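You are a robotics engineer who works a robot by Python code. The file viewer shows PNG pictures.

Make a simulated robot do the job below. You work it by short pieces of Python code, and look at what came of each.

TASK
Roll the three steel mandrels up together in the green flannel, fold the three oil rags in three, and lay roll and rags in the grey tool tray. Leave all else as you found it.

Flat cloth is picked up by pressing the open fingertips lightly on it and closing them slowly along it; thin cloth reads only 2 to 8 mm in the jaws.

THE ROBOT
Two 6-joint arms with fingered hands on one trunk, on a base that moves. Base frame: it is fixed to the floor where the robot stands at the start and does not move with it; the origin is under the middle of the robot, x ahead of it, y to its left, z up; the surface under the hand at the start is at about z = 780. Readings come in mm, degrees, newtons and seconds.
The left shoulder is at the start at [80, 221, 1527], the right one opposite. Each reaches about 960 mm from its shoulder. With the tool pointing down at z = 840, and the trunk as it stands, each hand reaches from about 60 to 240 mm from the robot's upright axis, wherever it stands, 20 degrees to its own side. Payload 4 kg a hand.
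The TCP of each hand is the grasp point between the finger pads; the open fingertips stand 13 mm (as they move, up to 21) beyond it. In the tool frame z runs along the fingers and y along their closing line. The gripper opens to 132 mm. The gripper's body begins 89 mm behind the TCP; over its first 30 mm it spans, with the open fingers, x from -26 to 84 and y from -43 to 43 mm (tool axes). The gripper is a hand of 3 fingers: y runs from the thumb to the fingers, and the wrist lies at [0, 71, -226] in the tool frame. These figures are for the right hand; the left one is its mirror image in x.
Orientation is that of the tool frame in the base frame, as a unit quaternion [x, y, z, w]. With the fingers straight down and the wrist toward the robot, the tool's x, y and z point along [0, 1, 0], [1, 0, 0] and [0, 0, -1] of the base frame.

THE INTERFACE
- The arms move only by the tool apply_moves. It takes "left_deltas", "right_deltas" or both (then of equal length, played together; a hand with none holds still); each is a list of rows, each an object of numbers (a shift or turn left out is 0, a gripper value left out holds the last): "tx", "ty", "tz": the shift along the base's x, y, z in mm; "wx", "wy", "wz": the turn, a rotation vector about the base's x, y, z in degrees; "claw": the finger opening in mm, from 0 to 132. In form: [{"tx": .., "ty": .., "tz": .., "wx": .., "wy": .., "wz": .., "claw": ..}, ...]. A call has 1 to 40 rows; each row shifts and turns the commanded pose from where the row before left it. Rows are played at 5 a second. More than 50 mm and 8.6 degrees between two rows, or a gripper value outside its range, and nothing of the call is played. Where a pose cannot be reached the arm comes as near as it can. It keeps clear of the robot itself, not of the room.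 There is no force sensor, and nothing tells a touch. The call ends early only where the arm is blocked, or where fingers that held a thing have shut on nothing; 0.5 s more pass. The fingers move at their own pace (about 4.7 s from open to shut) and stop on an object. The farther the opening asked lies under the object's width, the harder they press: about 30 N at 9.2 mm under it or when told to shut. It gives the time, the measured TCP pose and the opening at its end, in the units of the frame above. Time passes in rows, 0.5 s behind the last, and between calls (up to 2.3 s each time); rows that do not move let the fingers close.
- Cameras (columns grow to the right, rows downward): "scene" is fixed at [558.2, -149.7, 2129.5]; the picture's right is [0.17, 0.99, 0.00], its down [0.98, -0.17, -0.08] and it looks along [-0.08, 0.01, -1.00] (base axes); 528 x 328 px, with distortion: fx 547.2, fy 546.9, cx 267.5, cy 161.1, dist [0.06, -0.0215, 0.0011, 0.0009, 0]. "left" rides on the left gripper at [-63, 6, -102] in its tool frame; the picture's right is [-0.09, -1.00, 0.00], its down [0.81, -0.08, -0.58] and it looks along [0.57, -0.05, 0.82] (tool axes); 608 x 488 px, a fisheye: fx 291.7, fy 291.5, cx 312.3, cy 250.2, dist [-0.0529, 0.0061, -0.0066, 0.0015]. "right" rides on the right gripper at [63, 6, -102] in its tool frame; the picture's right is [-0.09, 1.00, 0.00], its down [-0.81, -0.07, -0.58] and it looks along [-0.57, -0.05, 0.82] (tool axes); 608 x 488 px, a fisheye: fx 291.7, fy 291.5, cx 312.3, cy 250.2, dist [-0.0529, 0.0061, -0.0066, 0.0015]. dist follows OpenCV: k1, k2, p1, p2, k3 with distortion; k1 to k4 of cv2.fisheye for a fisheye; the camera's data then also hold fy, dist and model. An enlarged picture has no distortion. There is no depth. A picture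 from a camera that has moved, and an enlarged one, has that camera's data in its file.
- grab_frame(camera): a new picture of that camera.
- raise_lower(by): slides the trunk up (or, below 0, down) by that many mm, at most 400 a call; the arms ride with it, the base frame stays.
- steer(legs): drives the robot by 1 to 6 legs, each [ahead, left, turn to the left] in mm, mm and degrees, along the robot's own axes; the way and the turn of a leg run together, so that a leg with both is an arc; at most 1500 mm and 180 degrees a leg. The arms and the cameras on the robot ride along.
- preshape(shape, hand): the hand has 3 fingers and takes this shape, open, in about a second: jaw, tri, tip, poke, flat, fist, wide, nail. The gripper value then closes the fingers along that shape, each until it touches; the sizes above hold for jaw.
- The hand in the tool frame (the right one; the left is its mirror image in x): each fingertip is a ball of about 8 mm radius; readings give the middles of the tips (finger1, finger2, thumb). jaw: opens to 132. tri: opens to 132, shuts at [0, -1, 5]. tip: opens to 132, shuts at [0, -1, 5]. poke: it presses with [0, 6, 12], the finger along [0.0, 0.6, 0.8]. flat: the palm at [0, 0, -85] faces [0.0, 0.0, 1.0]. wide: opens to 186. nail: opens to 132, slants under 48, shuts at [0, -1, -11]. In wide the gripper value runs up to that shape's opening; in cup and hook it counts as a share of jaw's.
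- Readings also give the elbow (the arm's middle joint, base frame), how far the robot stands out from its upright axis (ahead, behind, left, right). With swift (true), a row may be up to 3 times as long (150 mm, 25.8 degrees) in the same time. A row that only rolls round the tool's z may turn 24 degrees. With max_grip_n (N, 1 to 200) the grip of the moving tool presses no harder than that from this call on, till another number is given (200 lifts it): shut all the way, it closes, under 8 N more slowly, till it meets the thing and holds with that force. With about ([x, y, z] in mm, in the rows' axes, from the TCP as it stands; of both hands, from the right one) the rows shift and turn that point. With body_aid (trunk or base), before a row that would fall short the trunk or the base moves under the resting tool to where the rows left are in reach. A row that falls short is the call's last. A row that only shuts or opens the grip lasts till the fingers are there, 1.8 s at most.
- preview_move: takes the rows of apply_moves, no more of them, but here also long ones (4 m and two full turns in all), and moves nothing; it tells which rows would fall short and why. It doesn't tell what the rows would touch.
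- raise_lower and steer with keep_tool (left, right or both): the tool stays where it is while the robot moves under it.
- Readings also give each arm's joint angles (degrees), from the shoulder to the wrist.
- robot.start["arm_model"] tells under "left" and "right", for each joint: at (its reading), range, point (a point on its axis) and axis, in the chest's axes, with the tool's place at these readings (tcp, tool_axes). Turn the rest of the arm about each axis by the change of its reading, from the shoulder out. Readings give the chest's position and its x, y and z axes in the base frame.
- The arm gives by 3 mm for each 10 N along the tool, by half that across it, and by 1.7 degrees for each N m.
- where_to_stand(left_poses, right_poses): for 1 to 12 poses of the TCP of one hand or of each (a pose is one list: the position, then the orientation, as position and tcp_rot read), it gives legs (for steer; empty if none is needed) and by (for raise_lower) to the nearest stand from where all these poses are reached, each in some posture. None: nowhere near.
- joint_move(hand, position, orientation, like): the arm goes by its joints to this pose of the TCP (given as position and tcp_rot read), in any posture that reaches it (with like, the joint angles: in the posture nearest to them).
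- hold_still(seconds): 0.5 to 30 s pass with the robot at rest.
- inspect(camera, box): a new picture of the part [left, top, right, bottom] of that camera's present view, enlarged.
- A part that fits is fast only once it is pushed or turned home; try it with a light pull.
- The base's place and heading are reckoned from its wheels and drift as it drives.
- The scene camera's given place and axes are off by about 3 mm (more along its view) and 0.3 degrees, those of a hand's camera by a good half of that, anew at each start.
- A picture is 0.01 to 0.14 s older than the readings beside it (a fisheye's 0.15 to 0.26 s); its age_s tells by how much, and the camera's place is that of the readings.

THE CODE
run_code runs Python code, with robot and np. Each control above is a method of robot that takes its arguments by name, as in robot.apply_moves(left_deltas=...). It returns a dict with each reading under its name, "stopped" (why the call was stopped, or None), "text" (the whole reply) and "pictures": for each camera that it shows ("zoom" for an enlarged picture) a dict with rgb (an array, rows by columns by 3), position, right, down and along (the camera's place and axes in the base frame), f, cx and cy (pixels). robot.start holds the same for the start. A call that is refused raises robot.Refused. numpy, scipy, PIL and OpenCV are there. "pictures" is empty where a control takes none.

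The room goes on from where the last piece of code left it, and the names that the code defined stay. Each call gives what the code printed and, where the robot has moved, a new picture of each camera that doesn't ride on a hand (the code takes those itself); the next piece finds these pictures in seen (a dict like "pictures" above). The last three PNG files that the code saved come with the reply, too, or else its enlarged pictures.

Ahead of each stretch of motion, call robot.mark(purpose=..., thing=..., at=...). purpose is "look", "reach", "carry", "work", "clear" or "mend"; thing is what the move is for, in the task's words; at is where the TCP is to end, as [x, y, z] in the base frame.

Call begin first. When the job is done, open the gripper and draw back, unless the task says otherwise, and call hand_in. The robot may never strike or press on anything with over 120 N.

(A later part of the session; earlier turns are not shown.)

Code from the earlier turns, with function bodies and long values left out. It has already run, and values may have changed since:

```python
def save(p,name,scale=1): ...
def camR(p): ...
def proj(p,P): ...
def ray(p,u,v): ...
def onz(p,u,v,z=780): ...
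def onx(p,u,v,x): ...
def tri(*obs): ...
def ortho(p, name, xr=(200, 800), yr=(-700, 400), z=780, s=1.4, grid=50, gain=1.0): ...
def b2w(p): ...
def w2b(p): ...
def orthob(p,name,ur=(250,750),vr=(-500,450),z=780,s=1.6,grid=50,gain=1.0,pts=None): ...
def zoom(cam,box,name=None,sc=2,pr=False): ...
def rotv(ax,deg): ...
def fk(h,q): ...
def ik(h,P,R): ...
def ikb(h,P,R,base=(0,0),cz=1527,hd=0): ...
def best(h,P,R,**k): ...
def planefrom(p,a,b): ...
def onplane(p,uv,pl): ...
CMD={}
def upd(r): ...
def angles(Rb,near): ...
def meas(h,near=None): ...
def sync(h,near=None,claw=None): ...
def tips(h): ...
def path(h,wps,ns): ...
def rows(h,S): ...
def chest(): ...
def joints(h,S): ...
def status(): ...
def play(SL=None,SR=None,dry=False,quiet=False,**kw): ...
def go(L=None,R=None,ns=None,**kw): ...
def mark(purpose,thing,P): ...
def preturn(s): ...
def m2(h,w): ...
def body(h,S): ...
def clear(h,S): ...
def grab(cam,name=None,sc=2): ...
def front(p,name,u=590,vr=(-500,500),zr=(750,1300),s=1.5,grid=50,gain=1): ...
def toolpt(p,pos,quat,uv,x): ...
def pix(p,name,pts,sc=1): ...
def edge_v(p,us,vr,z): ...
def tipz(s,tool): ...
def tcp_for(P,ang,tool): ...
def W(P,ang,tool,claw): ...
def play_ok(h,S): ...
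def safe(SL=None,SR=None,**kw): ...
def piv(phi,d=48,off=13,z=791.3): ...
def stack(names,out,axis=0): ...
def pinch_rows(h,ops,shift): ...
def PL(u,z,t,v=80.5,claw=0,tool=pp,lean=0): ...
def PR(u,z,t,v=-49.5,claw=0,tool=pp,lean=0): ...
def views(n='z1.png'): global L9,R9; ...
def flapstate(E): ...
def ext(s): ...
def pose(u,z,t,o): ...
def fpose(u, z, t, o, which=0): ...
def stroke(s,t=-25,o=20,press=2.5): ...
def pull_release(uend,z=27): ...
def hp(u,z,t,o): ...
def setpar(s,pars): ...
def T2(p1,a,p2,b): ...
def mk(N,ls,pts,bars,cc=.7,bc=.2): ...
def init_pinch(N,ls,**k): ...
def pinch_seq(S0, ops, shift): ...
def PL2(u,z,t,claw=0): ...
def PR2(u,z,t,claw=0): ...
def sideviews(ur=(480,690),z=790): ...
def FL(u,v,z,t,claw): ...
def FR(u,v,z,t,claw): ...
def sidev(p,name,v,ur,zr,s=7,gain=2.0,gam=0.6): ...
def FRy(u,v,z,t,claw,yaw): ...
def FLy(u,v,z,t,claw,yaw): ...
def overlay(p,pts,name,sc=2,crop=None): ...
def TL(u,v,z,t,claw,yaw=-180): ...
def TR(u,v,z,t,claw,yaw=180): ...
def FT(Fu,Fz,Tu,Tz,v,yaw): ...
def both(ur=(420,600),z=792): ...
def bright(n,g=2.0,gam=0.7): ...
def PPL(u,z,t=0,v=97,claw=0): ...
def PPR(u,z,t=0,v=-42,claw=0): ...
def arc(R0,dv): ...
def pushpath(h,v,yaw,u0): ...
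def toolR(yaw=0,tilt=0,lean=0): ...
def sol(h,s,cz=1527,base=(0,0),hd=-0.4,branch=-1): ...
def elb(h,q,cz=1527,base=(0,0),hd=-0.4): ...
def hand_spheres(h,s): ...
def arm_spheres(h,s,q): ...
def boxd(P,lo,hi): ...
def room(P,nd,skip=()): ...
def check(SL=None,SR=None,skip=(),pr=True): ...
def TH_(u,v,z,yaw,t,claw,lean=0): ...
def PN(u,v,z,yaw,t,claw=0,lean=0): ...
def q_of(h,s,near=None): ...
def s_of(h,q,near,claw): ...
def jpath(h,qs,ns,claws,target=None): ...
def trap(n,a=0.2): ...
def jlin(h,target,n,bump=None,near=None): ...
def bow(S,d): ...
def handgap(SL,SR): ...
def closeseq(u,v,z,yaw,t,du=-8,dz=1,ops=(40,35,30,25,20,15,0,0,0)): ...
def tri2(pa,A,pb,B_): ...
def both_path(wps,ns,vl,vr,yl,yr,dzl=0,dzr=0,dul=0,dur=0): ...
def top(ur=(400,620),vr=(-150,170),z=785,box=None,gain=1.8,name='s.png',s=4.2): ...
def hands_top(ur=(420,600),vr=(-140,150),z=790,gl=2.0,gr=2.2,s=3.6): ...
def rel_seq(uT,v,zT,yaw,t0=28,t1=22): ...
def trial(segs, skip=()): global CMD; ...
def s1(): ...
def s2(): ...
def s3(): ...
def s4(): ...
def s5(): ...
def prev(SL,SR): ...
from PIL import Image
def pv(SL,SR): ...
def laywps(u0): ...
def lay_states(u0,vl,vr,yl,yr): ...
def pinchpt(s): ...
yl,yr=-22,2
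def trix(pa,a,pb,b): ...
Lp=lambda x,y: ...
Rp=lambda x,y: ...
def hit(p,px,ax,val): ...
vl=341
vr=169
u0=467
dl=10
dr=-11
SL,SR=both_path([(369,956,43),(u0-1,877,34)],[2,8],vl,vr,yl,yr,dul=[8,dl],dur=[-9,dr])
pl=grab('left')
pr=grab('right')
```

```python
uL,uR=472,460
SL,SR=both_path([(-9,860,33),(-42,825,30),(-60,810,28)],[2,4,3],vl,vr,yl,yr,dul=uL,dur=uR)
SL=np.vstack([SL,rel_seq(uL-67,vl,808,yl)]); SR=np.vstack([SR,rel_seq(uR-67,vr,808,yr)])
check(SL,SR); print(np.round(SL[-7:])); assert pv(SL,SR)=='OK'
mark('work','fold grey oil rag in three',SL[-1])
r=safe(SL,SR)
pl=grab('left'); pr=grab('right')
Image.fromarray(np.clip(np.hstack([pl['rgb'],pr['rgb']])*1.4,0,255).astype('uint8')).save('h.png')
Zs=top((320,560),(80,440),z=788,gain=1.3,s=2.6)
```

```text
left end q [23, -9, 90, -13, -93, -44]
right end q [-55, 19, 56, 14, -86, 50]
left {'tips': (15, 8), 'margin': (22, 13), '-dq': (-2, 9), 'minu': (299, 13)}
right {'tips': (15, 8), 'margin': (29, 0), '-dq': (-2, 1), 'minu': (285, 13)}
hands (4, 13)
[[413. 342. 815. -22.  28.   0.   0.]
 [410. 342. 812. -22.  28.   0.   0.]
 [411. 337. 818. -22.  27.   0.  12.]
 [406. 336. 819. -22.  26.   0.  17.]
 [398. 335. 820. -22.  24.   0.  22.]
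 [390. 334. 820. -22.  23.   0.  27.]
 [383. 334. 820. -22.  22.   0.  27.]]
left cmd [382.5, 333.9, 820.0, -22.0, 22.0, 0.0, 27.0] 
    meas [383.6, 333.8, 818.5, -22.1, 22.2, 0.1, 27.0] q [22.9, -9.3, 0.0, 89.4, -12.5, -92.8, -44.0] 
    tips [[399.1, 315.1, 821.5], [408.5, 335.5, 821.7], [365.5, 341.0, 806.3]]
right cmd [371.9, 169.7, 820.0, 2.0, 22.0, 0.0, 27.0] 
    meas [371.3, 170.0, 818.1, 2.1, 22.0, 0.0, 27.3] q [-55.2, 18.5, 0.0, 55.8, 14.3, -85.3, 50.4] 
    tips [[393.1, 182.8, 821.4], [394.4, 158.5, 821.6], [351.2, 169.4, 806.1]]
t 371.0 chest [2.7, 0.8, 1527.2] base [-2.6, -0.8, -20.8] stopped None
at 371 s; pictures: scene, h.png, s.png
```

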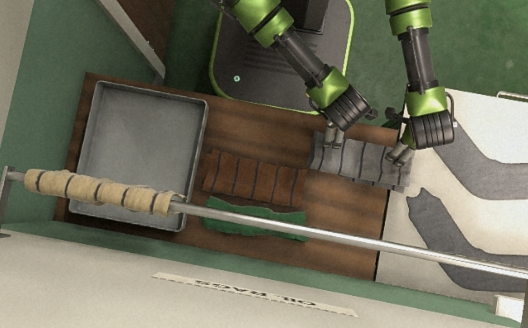

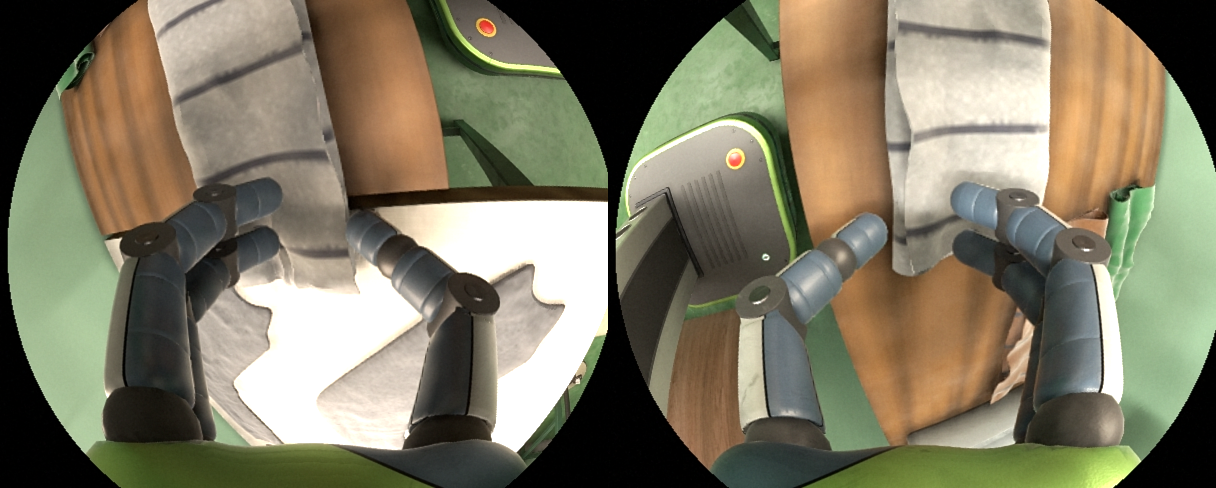

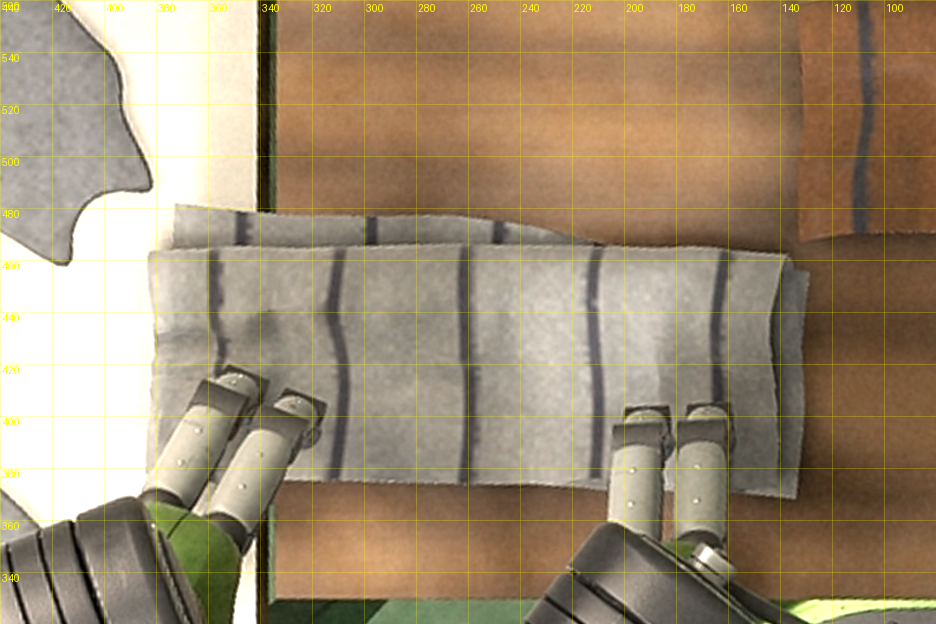

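```python
yl,yr=-15,10; vl,vr=-130,-305
eL=TH_(535,vl,1040,yl,125,45); eR=TH_(535,vr,1040,yr,125,45)
print(np.round(eL),np.round(eR))
WL=[[384,325,865,-22,28,0,36],[425,170,965,-20,50,0,45],[470,-30,1040,-16,78,0,45],[505,-118,1062,yl,105,0,45],eL]
WR=[[374,150,865,2,28,0,36],[425,-10,965,4,50,0,45],[470,-210,1040,8,78,0,45],[505,-296,1062,yr,105,0,45],eR]
ns=[2,5,6,5,4]
SL=path('left',WL,ns); SR=path('right',WR,ns)
check(SL,SR); print(handgap(SL,SR)); print(pv(SL,SR)); print(play_ok('left',SL),play_ok('right',SR))
play(SL,SR,dry=True);
```

```text
[ 515. -125. 1063.  -15.  125.    0.   45.] [ 514. -309. 1063.   10.  125.    0.   45.]
left end q [-53, 3, 65, -109, -40, 119]
right end q [31, -14, 82, 107, -43, -117]
left {'tips': (34, 0), 'yellow': (39, 21), 'margin': (20, 2), '|q5|': (38, 19), '-dq': (-17, 19), 'minu': (208, 14)}
right {'tips': (34, 0), 'rwall': (52, 21), 'yellow': (39, 21), 'margin': (20, 4), '|q5|': (41, 19), '-dq': (-15, 19), 'minu': (202, 13)}
hands (9, 0)
[9, 19, 27, 31, 34, 35, 38, 40, 42, 43, 45, 46, 47, 47, 47, 46, 46, 47, 48, 48, 48, 47]
right hand would fall short: row 15, 16, 17, 18, 19, 20, 21 (row 15: the arm would meet the robot's body; short by 24.0 mm and 5.0 degrees; another posture of the arm reaches the last pose; with body_aid the robot looks for a plac
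True True
left rows 22 max step 44.5 mm 6.6 deg min margin 20 max dq 17 end q [-53.0, 3.0, 65.0, -109.0, -40.0, 119.0]
right rows 22 max step 44.3 mm 6.6 deg min margin 20 max dq 15 end q [31.0, -14.0, 82.0, 107.0, -43.0, -117.0]
right hand would fall short: row 15, 16, 17, 18, 19, 20, 21 (row 15: the arm would meet the robot's body; short by 24.0 mm and 5.0 degrees; another posture of the arm reaches the last pose; with body_aid the robot looks for a place from which the rows are in reach)
left fingertips at the last pose, as now bent (base frame): [[427.0, -302.0, 1081.0], [440.0, -282.0, 1082.0], [454.0, -306.0, 1045.0]]
right fingertips at the last pose, as now bent (base frame): [[368.0, -455.0, 1082.0], [363.0, -478.0, 1082.0], [390.0, -471.0, 1044.0]]
at 371 s; pictures: scene
```

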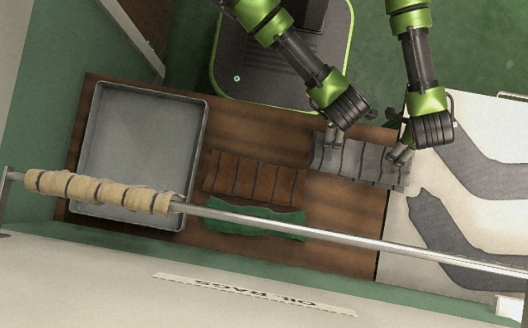

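```python
def elb(h,S):
    C,Rc=chest(); return [None if j[0] is None else w2b(C+Rc@fk(h,j[0])[2][2]) for j in joints(h,S)]
for i,(j,e) in enumerate(zip(joints('right',SR),elb('right',SR))):
    if i>=11: print(i+1,np.round(j[0]),np.round(e))
```

```text
12 [ -3. -30. 123.   3. -60.  -5.] [ -74. -228. 1183.]
13 [  6. -30. 122.  10. -55. -17.] [ -75. -204. 1184.]
14 [ 14. -29. 119.  20. -50. -29.] [ -68. -184. 1182.]
15 [ 20. -28. 116.  30. -47. -42.] [ -54. -170. 1179.]
16 [ 26. -26. 112.  41. -45. -54.] [ -37. -163. 1174.]
17 [ 29. -24. 107.  52. -44. -65.] [ -22. -162. 1169.]
18 [ 31. -22. 102.  63. -42. -76.] [ -10. -165. 1166.]
19 [ 32. -20.  97.  76. -41. -88.] [ 1.000e+00 -1.710e+02  1.162e+03]
20 [  32.  -18.   90.   91.  -41. -102.] [  14. -179. 1159.]
21 [  31.  -15.   85.  103.  -42. -113.] [  27. -188. 1156.]
22 [  31.  -14.   82.  107.  -43. -117.] [  33. -191. 1155.]
at 371 s; pictures: none, as the robot has not moved
```

```python
def ev(h,S): return round(min(abs(e[1]) for e in elb(h,S)))
for yl,yr in ((-5,20),(0,25),(3,28)):
    eL=TH_(535,vl,1040,yl,125,45); eR=TH_(535,vr,1040,yr,125,45)
    WL=[[384,325,865,-22,28,0,36],[435,170,965,-17,50,0,45],[490,-20,1030,(yl-12)/2,78,0,45],[512,-112,1056,yl,105,0,45],eL]
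    WR=[[374,150,865,2,28,0,36],[435,-10,965,7,50,0,45],[490,-200,1030,(yr+12)/2,78,0,45],[512,-292,1056,yr,105,0,45],eR]
    SL=path('left',WL,ns); SR=path('right',WR,ns)
    print(yl,yr,ev('left',SL),ev('right',SR),pv(SL,SR)); check(SL,SR)
```

```text
-5 20 145 107 right hand would fall short: row 14, 15, 16, 17, 18, 19, 20, 21 (row 14: the arm would meet the robot's body; short by 6.0 mm and 1.0 degrees; another posture of the arm reaches the last pose; with body_aid the robot looks for a p
left end q [-57, 8, 58, -101, -54, 115]
right end q [37, -9, 78, 98, -58, -112]
left {'tips': (34, 0), 'yellow': (39, 21), 'margin': (20, 2), '|q5|': (51, 18), '-dq': (-12, 19), 'minu': (214, 16)}
right {'tips': (34, 0), 'rwall': (11, 21), 'yellow': (39, 21), 'margin': (20, 4), '|q5|': (55, 14), '-dq': (-13, 11), 'minu': (226, 14)}
hands (9, 0)
0 25 125 107 right hand would fall short: row 14, 15, 16, 17, 18, 19, 20, 21 (row 14: the arm would meet the robot's body; short by 12.0 mm and 3.0 degrees; another posture of the arm reaches the last pose; with body_aid the robot looks for a 
left end q [-59, 12, 54, -99, -60, 115]
right end q [39, -7, 75, 95, -64, -111]
left {'tips': (34, 0), 'yellow': (39, 21), 'margin': (20, 2), '|q5|': (58, 19), '-dq': (-11, 8), 'minu': (213, 16)}
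right {'tips': (34, 0), 'rwall': (-9, 21), 'yellow': (39, 21), 'margin': (20, 4), '|q5|': (59, 13), '-dq': (-14, 11), 'minu': (231, 13)}
hands (9, 0)
3 28 112 107 right hand would fall short: row 14, 15, 16, 17, 18, 19, 20, 21 (row 14: the arm would meet the robot's body; short by 15.0 mm and 3.0 degrees; another posture of the arm reaches the last pose; with body_aid the robot looks for a 
left end q [-60, 14, 51, -97, -64, 116]
right end q [40, -5, 74, 93, -68, -111]
left {'tips': (34, 0), 'yellow': (39, 21), 'margin': (20, 2), '-dq': (-11, 9), 'minu': (214, 17)}
right {'tips': (34, 0), 'rwall': (-21, 21), 'yellow': (39, 21), 'margin': (20, 4), '-dq': (-15, 11), 'minu': (234, 13)}
hands (9, 0)
at 371 s; pictures: scene
```

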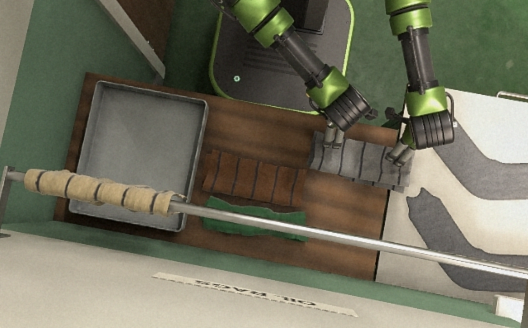

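```python
def ed(h,S): 
    E=elb(h,S); d=[np.hypot(e[0]+170,e[1]) for e in E]; return round(min(d)),int(np.argmin(d))+1
yl,yr=-15,10; vl,vr=-130,-305
eL=TH_(535,vl,1040,yl,125,45); eR=TH_(535,vr,1040,yr,125,45)
WL=[[384,325,862,-22,28,0,36],[445,170,930,-20,50,0,45],[505,-25,975,-16,78,0,45],[520,-116,1020,yl,105,0,45],eL]
WR=[[374,150,862,2,28,0,36],[445,-10,930,4,50,0,45],[505,-205,975,8,78,0,45],[520,-298,1020,yr,105,0,45],eR]
SL=path('left',WL,ns); SR=path('right',WR,ns)
print(ed('left',SL),ed('right',SR),pv(SL,SR)); check(SL,SR); print(play_ok('left',SL),play_ok('right',SR))
AL,AR=SL,SR
# chain preview of the pull
for shift,(yl2,yr2),(yl3,yr3) in (((15,90,200),(-5,22),(-18,6)),((25,110,215),(-3,24),(-20,4))):
    PL=[PN(583,vl,1102,yl,125),PN(545,vl+shift[0],1112,yl+4,117),PN(520,vl+(shift[0]+shift[1])/2,1116,(yl+4+yl2)/2,108),PN(490,vl+shift[1],1120,yl2,97),PN(455,vl+(shift[1]+shift[2])/2,1120,(yl2+yl3)/2,84),PN(424,vl+shift[2],1112,yl3,73)]
    PR=[PN(583,vr,1102,yr,125),PN(545,vr+shift[0],1112,yr+4,117),PN(520,vr+(shift[0]+shift[1])/2,1116,(yr+4+yr2)/2,108),PN(490,vr+shift[1],1120,yr2,97),PN(455,vr+(shift[1]+shift[2])/2,1120,(yr2+yr3)/2,84),PN(424,vr+shift[2],1112,yr3,73)]
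    S1=np.vstack([AL,PL]); S2=np.vstack([AR,PR])
    print(shift,ed('left',S1),ed('right',S2),pv(S1,S2))
    for a,b,e in list(zip(joints('left',S1),joints('right',S2),elb('right',S2)))[-6:]: print(np.round(a[0]),np.round(b[0]),np.round(e))
```

```text
(262, 5) (239, 15) OK
left end q [-53, 3, 65, -109, -40, 119]
right end q [31, -14, 82, 107, -43, -117]
left {'tips': (33, 0), 'yellow': (39, 21), 'margin': (20, 1), '|q5|': (36, 18), '-dq': (-14, 19), 'minu': (229, 18)}
right {'tips': (33, 0), 'rwall': (52, 21), 'yellow': (39, 21), 'margin': (22, 3), '|q5|': (38, 15), '-dq': (-15, 15), 'minu': (224, 18)}
hands (9, 0)
True True
(15, 90, 200) (262, 5) (209, 26) right hand would fall short: row 26, 27, 28 (row 26: the arm would meet the robot's body; short by 33.0 mm and 8.0 degrees; another posture of the arm reaches the last pose; with body_aid the robot looks for a place from which the
[ -46.    8.   66. -107.  -32.  113.] [  24.   -8.   84.  102.  -35. -108.] [  65. -213. 1151.]
[-51.   0.  82. -79. -40.  86.] [ 28. -16.  98.  80. -42. -88.] [  23. -189. 1156.]
[-52.  -7.  97. -60. -49.  69.] [ 27. -21. 109.  62. -47. -72.] [ -11. -174. 1165.]
[-54. -13. 110. -46. -62.  58.] [ 23. -27. 121.  46. -57. -58.] [ -44. -166. 1175.]
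[-46. -23. 127. -25. -67.  36.] [ -2. -35. 134.  10. -56. -14.] [-102. -226. 1197.]
[-30. -31. 137.  -7. -74.  12.] [-32. -32. 138. -14. -76.  26.] [ -59. -308. 1189.]
(25, 110, 215) (262, 5) (212, 26) right hand would fall short: row 26, 27, 28 (row 26: the arm would meet the robot's body; short by 41.0 mm and 10.0 degrees; another posture of the arm reaches the last pose; with body_aid the robot looks for a place from which th
[ -46.    8.   66. -107.  -32.  113.] [  24.   -8.   84.  102.  -35. -108.] [  65. -213. 1151.]
[-50.  -1.  84. -78. -39.  86.] [ 26. -16.  98.  80. -40. -87.] [  18. -189. 1157.]
[-51.  -8.  98. -60. -49.  69.] [ 24. -22. 109.  62. -46. -71.] [ -16. -177. 1166.]
[-53. -14. 112. -46. -62.  59.] [ 20. -27. 121.  45. -56. -57.] [ -48. -173. 1176.]
[-42. -25. 129. -23. -65.  33.] [ -8. -34. 134.   5. -55.  -7.] [ -98. -246. 1196.]
[-24. -32. 138.  -2. -73.   4.] [-38. -29. 136. -18. -79.  33.] [ -39. -313. 1182.]
at 371 s; pictures: scene
```

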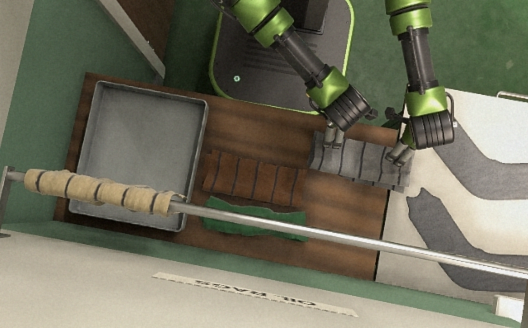

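```python
def mk(wp,vl0,vr0):
    return [PN(u,vl0+s,z,a,t) for u,s,z,t,a,b in wp],[PN(u,vr0+s,z,b,t) for u,s,z,t,a,b in wp]
for wp in ([(583,0,1102,125,-15,10),(555,20,1104,116,-11,14),(525,65,1108,101,-6,19),(505,135,1112,86,-9,15),(470,195,1115,77,-15,9),(424,215,1112,72,-20,4)],
           [(583,0,1102,125,-15,10),(555,25,1100,116,-11,14),(530,80,1100,100,-8,17),(505,150,1110,84,-12,12),(470,200,1115,75,-17,7),(424,215,1112,70,-20,4)]):
    PL,PR=mk(wp,vl,vr)
    S1=np.vstack([AL,PL]); S2=np.vstack([AR,PR])
    print(ed('left',S1),ed('right',S2),pv(S1,S2))
    for a,b,e in list(zip(joints('left',S1),joints('right',S2),elb('right',S2)))[-6:]: print(np.round(a[0]),np.round(b[0]),np.round(e),round(a[1]),round(b[1]))
```

```text
(262, 5) (238, 25) right hand would fall short: row 26, 27, 28 (row 26: the arm would meet the robot's body; short by 61.0 mm and 13.0 degrees; another posture of the arm reaches the last pose; with body_aid the robot looks for a place from which th
[ -46.    8.   66. -107.  -32.  113.] [  24.   -8.   84.  102.  -35. -108.] [  65. -213. 1151.] 57 58
[-50.   1.  81. -78. -38.  85.] [ 26. -15.  96.  78. -40. -87.] [  28. -194. 1155.] 57 51
[-51.  -7. 101. -50. -54.  61.] [ 24. -21. 112.  50. -51. -61.] [ -13. -179. 1164.] 46 35
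[-42. -16. 119. -25. -64.  36.] [  2. -26. 127.  15. -56. -21.] [ -54. -214. 1175.] 28 20
[-28. -25. 132.  -9. -71.  14.] [-22. -27. 133.  -8. -70.  14.] [ -48. -272. 1177.] 15 14
[-24. -32. 138.  -2. -75.   4.] [-38. -29. 137. -17. -81.  32.] [ -38. -310. 1181.] 9 10
(262, 5) (238, 25) OK
[ -46.    8.   66. -107.  -32.  113.] [  24.   -8.   84.  102.  -35. -108.] [  65. -213. 1151.] 57 58
[-49.   0.  81. -78. -38.  86.] [ 25. -15.  95.  79. -39. -87.] [  27. -194. 1155.] 58 51
[-48.  -9. 102. -46. -50.  57.] [ 18. -22. 112.  45. -45. -55.] [ -21. -186. 1166.] 45 35
[-37. -18. 122. -19. -64.  27.] [ -5. -26. 127.   6. -58.  -8.] [ -52. -231. 1174.] 25 20
[-25. -24. 133.  -5. -74.   8.] [-25. -26. 133. -11. -75.  18.] [ -36. -274. 1173.] 14 14
[-23. -30. 139.  -2. -78.   3.] [-37. -28. 137. -16. -84.  31.] [ -34. -305. 1179.] 8 10
at 371 s; pictures: scene
```

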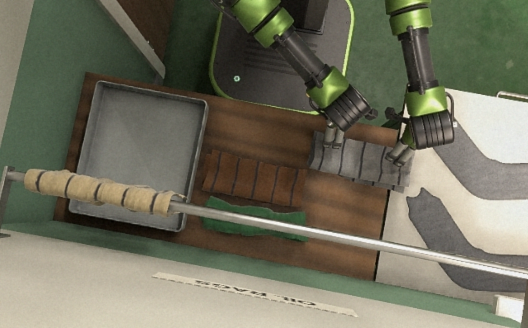

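```python
assert pv(AL,AR)=='OK'
mark('reach','yellow oil rag',AL[-1])
r=safe(AL,AR)
pl=grab('left'); pr=grab('right')
Image.fromarray(np.clip(np.hstack([pl['rgb'],pr['rgb']])*1.3,0,255).astype('uint8')).save('h.png')
front(pl,'fl.png',u=582,vr=(-250,-70),zr=(1030,1180),s=4.2,grid=10,gain=1.3)
front(pr,'fr.png',u=582,vr=(-370,-190),zr=(1030,1180),s=4.2,grid=10,gain=1.3)
stack(['fl.png','fr.png'],'f.png',1)
Zs=top((320,680),(-150,440),z=788,gain=1.3,s=2.0)
Image.open('h.png').save('h.png'); Image.open('f.png').save('f.png')
```

```text
left cmd [514.7, -124.5, 1063.1, -15.0, 125.0, 0.0, 45.0] 
    meas [516.2, -123.9, 1061.1, -15.1, 125.0, -0.2, 44.0] q [-52.7, 2.8, 0.0, 65.0, -109.7, -40.3, 119.2] 
    tips [[500.2, -132.6, 1088.2], [506.6, -109.1, 1088.1], [536.1, -129.2, 1038.1]]
right cmd [514.3, -308.7, 1063.1, 10.0, 125.0, 0.0, 45.0] 
    meas [513.7, -308.2, 1061.3, 9.6, 125.0, -0.2, 43.5] q [30.6, -14.6, 0.0, 82.5, 107.5, -42.5, -117.8] 
    tips [[500.5, -298.3, 1088.3], [502.0, -322.5, 1088.6], [533.9, -305.1, 1038.0]]
t 376.8 chest [1.3, -1.5, 1527.2] base [-2.6, -0.8, -20.8] stopped None
at 377 s; pictures: scene, s.png, h.png, f.png
```

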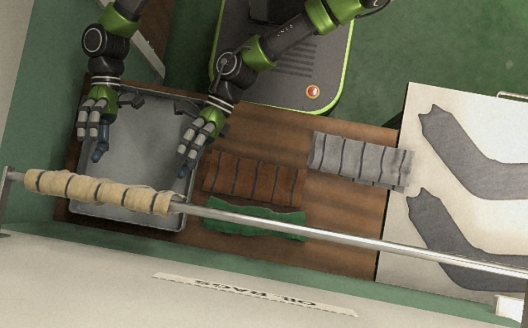

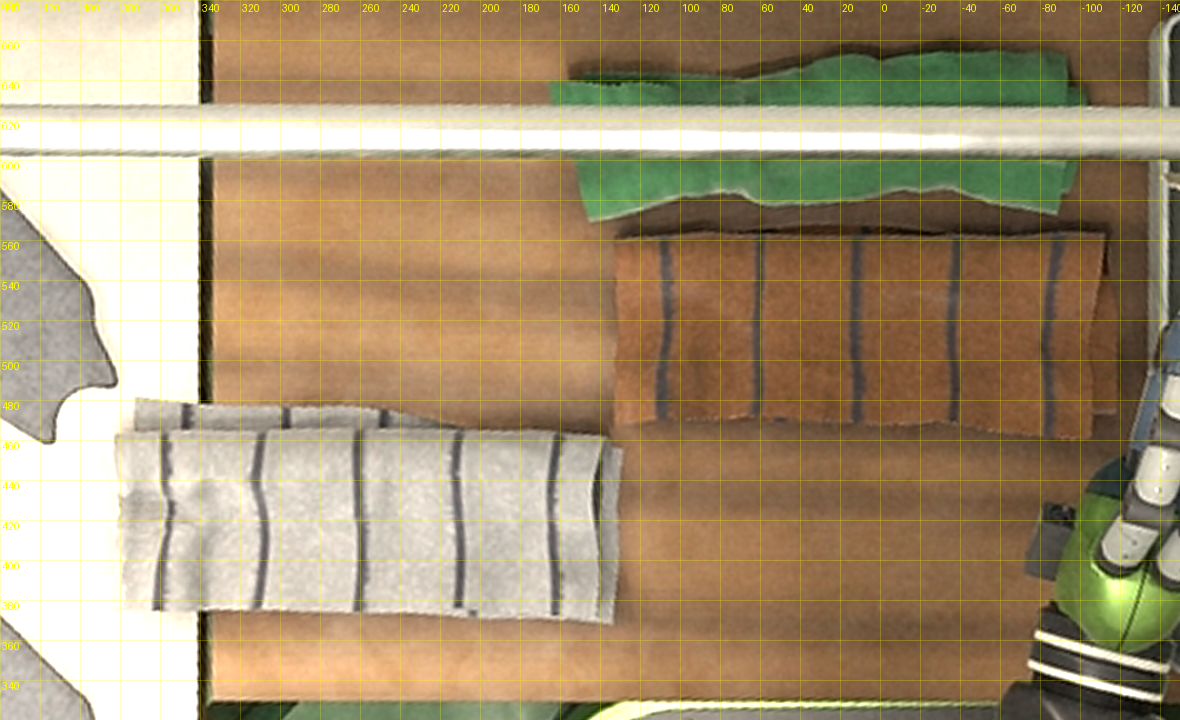

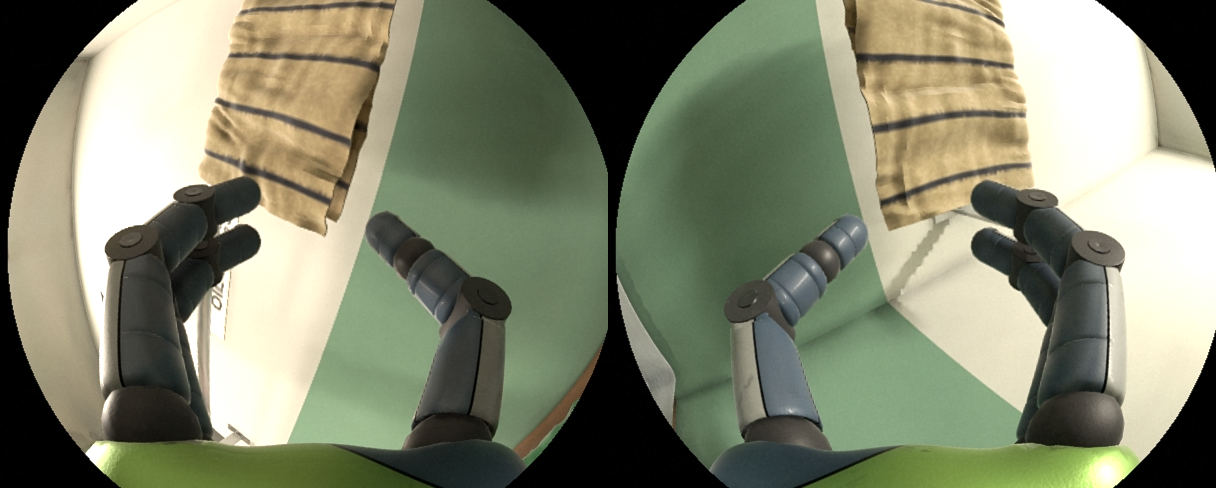

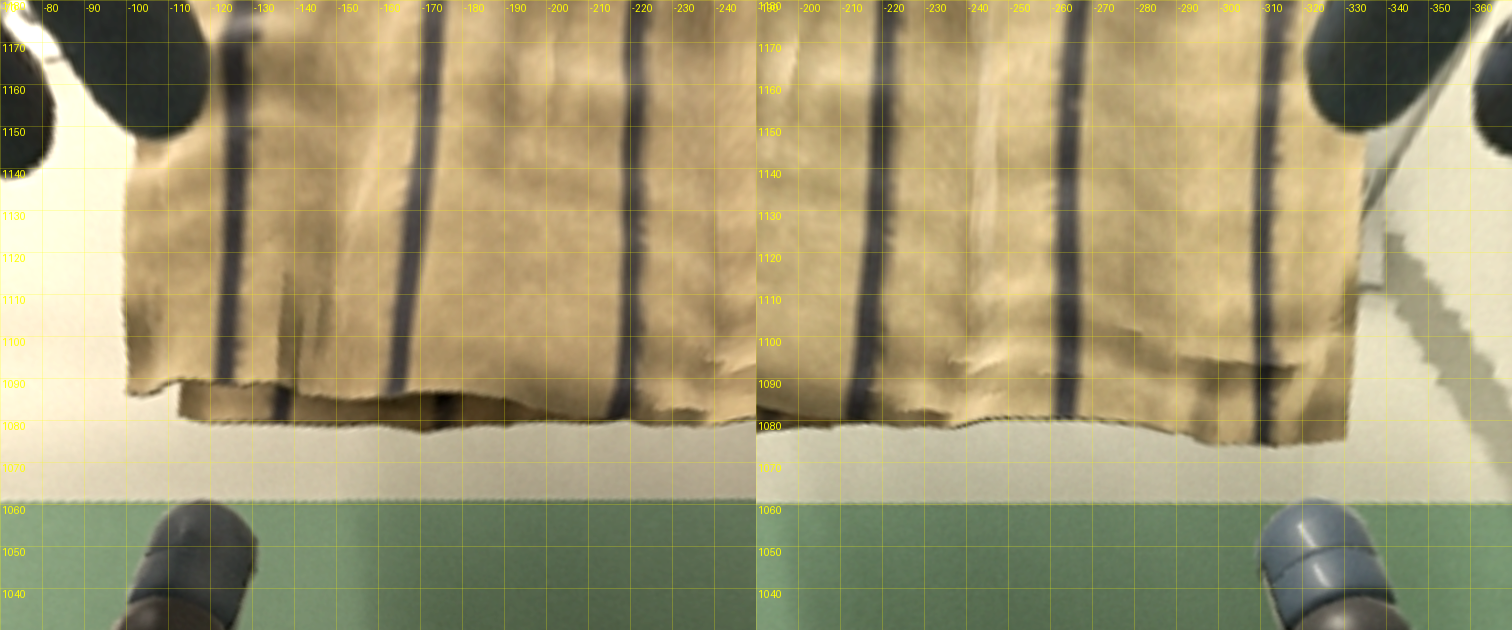

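```python
front(pl,'fl.png',u=582,vr=(-350,-90),zr=(1050,1130),s=5.5,grid=10,gain=1.5)
front(pr,'fr.png',u=582,vr=(-350,-90),zr=(1050,1130),s=5.5,grid=10,gain=1.5)
stack(['fl.png','fr.png'],'f.png',0)
print(np.round(w2b(pl['position'])),np.round(w2b(pr['position'])))
Zs=top((540,660),(-360,-80),z=1090,gain=1.3,s=5)
```

```text
[ 416. -162. 1007.] [ 416. -261. 1006.]
at 377 s; pictures: fr.png, f.png, s.png
```

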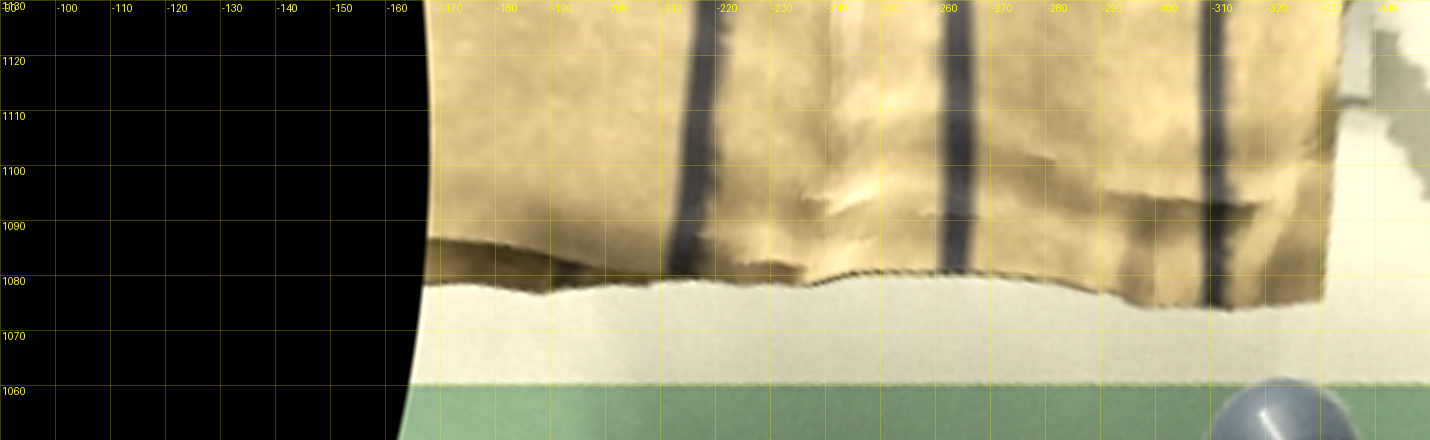

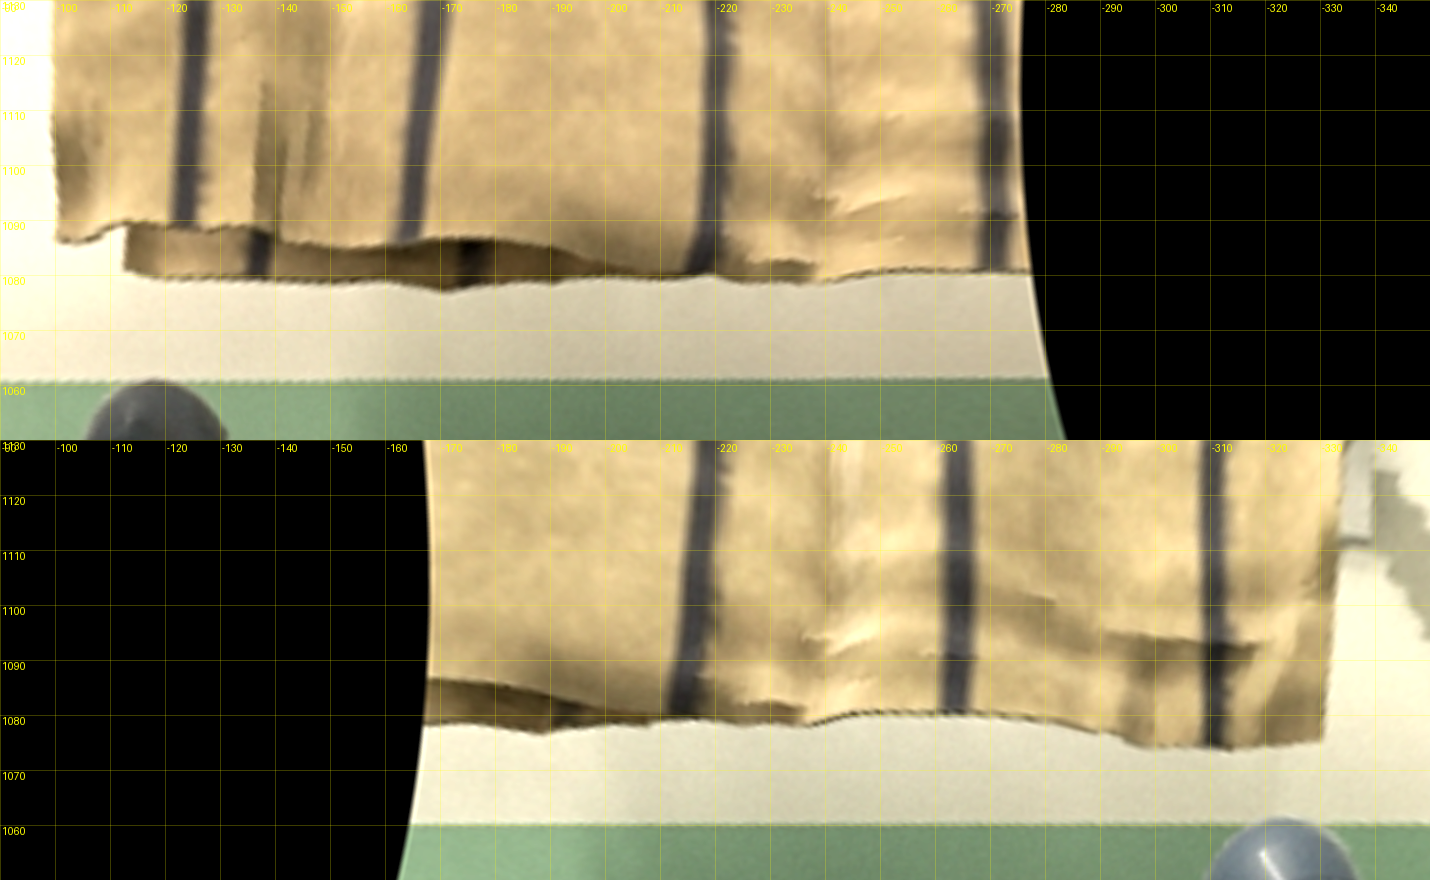

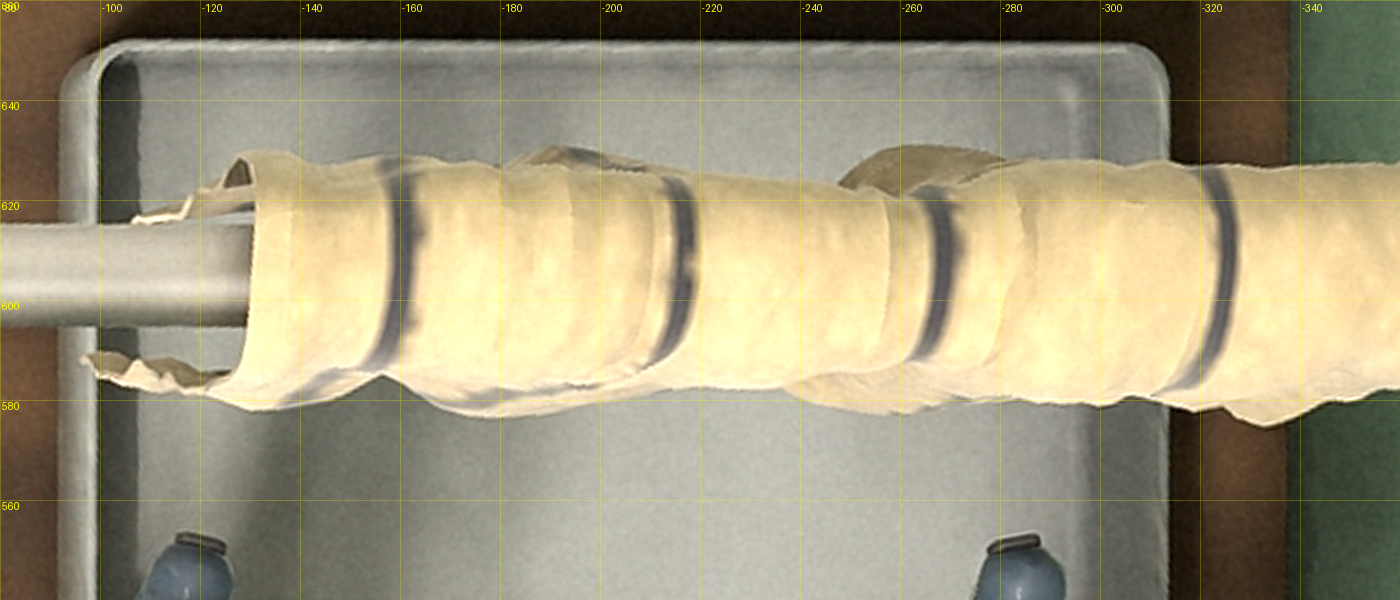

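```python
vl,vr=-130,-303
SL=path('left',[TH_(575,vl,1052,yl,125,45),TH_(596,vl,1066,yl,125,45),TH_(597,vl,1104,yl,125,45)],[3,2,4])
SR=path('right',[TH_(577,vr,1046,yr,125,45),TH_(601,vr,1056,yr,125,45),TH_(600,vr,1095,yr,125,45)],[3,2,4])
check(SL,SR,skip=('yellow',)); assert pv(SL,SR)=='OK'
mark('reach','yellow oil rag',SL[-1])
r=safe(SL,SR)
views()
```

```text
left end q [-46, 5, 74, -99, -31, 103]
right end q [24, -9, 88, 98, -34, -103]
left {'rail': (45, 8), 'margin': (53, 3), '|q5|': (31, 8), '-dq': (-4, 6), 'minu': (242, 0)}
right {'rwall': (53, 0), 'rail': (53, 8), 'margin': (53, 0), '|q5|': (34, 7), '-dq': (-4, 6), 'minu': (238, 0)}
hands (45, 2)
left cmd [576.7, -124.5, 1127.1, -15.0, 125.0, 0.0, 45.0] 
    meas [578.7, -124.8, 1124.8, -15.1, 125.0, -0.2, 44.0] q [-45.7, 5.2, 0.0, 73.8, -98.9, -30.9, 103.5] 
    tips [[562.7, -133.4, 1151.9], [569.1, -110.0, 1151.8], [598.6, -130.1, 1101.8]]
right cmd [579.3, -306.7, 1118.1, 10.0, 125.0, 0.0, 45.0] 
    meas [579.1, -306.6, 1115.6, 9.7, 124.8, -0.2, 43.5] q [24.0, -9.7, 0.0, 88.2, 98.0, -33.9, -103.3] 
    tips [[566.0, -296.8, 1142.7], [567.5, -320.9, 1142.9], [599.2, -303.5, 1092.2]]
t 379.0 chest [1.7, -1.9, 1527.2] base [-2.6, -0.8, -20.8] stopped None
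at 379 s; pictures: scene, z1.png, z2.png
```

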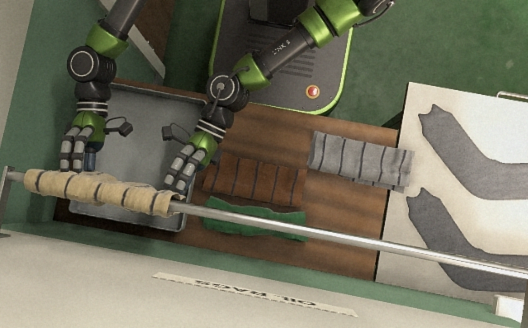

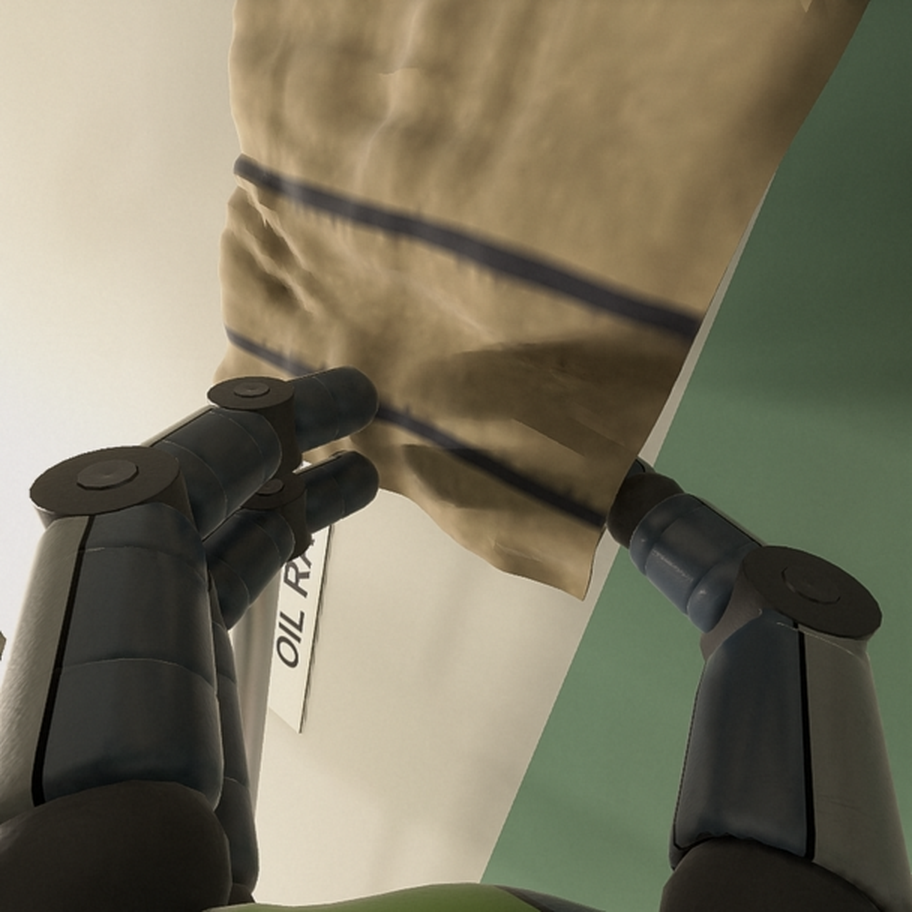

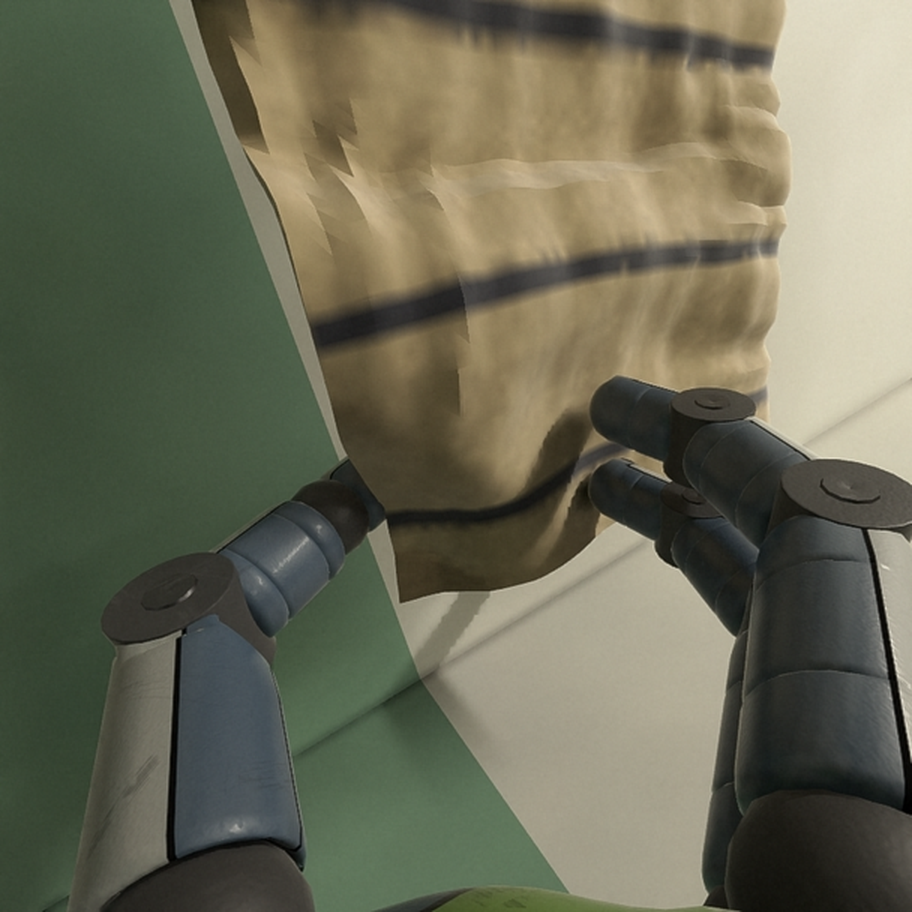

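```python
SL=closeseq(597,vl,1104,yl,125); SR=closeseq(600,vr,1095,yr,125)
r=safe(SL,SR)
views()
print(pinchpt(CMD['left']),pinchpt(CMD['right']))
```

```text
left cmd [579.5, -127.4, 1112.1, -15.0, 125.0, 0.0, 0.0] 
    meas [581.3, -128.0, 1109.9, -15.0, 125.0, -0.2, 8.1] q [-45.7, 6.7, 0.0, 69.2, -103.8, -31.6, 109.3] 
    tips [[576.7, -139.3, 1117.0], [583.1, -115.8, 1117.2], [583.5, -128.7, 1107.4]]
right cmd [582.3, -304.7, 1103.1, 10.0, 125.0, 0.0, 0.0] 
    meas [582.4, -304.5, 1100.6, 9.7, 124.9, -0.3, 6.5] q [23.4, -8.6, 0.0, 84.5, 102.2, -33.9, -108.2] 
    tips [[579.1, -292.0, 1107.4], [583.8, -316.6, 1106.4], [584.7, -303.9, 1096.9]]
t 381.7 chest [1.8, -2.0, 1527.2] base [-2.6, -0.8, -20.8] stopped None
[ 581.56037237 -128.00655778 1114.2562481 ] [ 584.41494246 -304.33745029 1105.2562481 ]
at 382 s; pictures: scene, z1.png, z2.png
```

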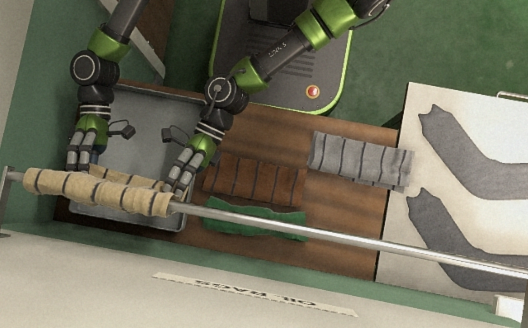

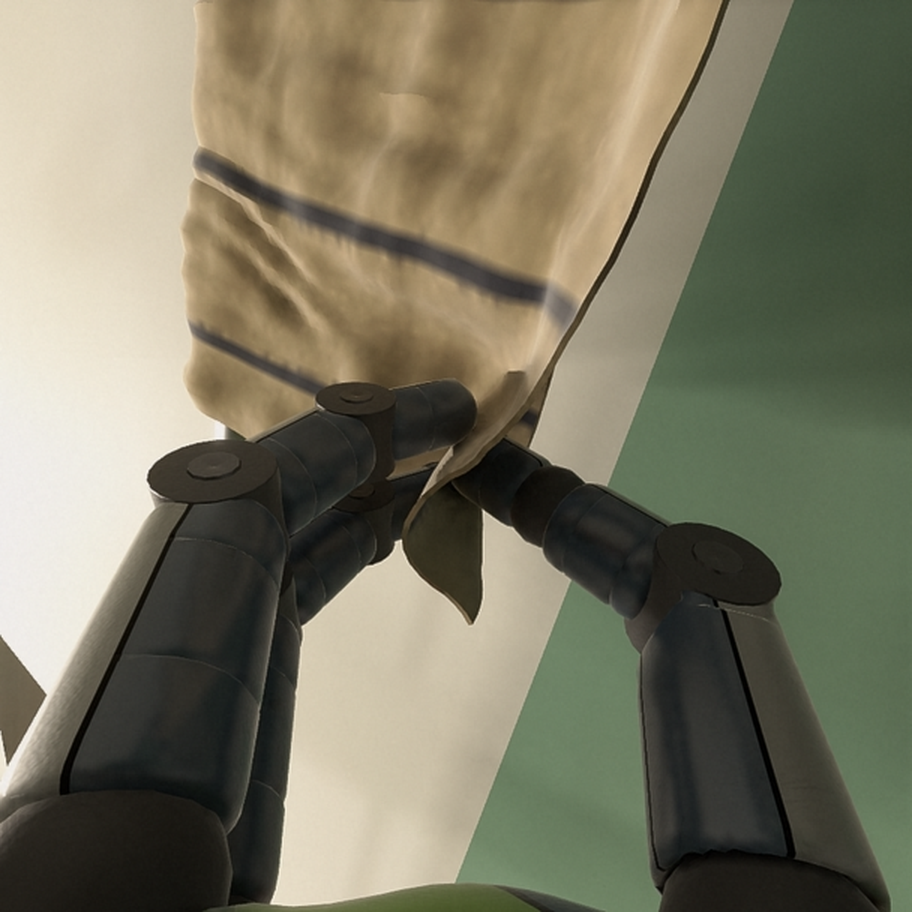

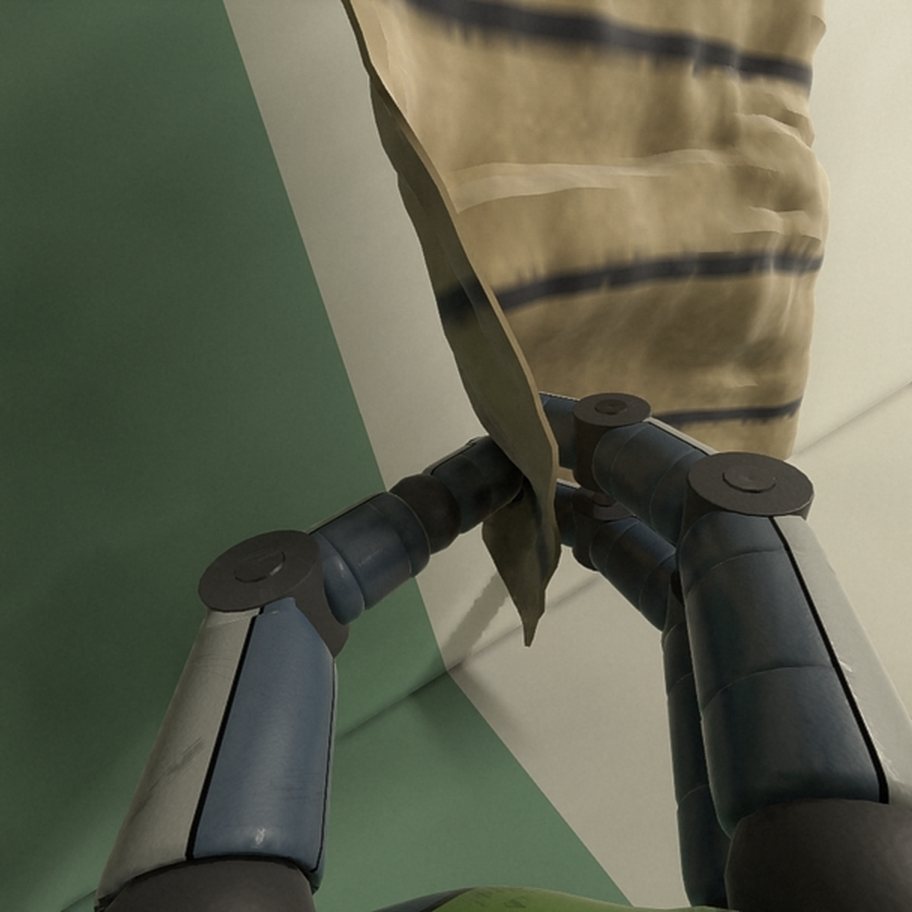

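```python
vl0,vr0=-128,-304
wp=[(555,25,1104,116,-11,14,4),(530,80,1102,100,-8,17,2),(505,150,1112,84,-12,12,0),(470,200,1116,75,-17,6,0),(428,216,1108,68,-22,1,0)]
PL=[PN(u,vl0+s,z+d,a,t) for u,s,z,t,a,b,d in wp]; PR=[PN(u,vr0+s,z-d,b,t) for u,s,z,t,a,b,d in wp]
ns=[3,4,4,4,4]
SL=path('left',PL,ns); SR=path('right',PR,ns)
check(SL,SR,skip=('yellow',)); print(pv(SL,SR),play_ok('left',SL),play_ok('right',SR)); print(handgap(SL,SR))
PLs,PRs=SL,SR
u0=457
A,Bq=lay_states(u0,88,-88,-22,1)
S1=np.vstack([SL,A,rel_seq(u0-67,88,808,-22)]); S2=np.vstack([SR,Bq,rel_seq(u0-67,-88,808,1)])
check(S1,S2,skip=('yellow',)); print(pv(S1,S2))
```

```text
left end q [-19, -29, 138, 1, -81, -2]
right end q [-39, -25, 136, -17, -88, 35]
left {'margin': (9, 18), '|q5|': (32, 0), '-dq': (-11, 1), 'minu': (194, 18)}
right {'rwall': (57, 0), 'margin': (11, 18), '|q5|': (35, 0), '-dq': (-13, 8), 'minu': (180, 18)}
hands (41, 0)
OK True True
[41, 43, 44, 45, 46, 47, 47, 47, 47, 46, 45, 44, 43, 42, 42, 41, 42, 42, 42]
left end q [-26, -10, 90, 1, -98, 4]
right end q [-26, -10, 90, 8, -96, 25]
left {'tips': (15, 26), 'margin': (9, 18), '|q5|': (32, 0), '-dq': (-30, 23), 'minu': (183, 22)}
right {'tips': (15, 26), 'rwall': (57, 0), 'tray': (18, 26), 'margin': (11, 18), '|q5|': (35, 0), '-dq': (-29, 23), 'minu': (175, 22)}
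hands (11, 31)
OK
at 382 s; pictures: scene
```

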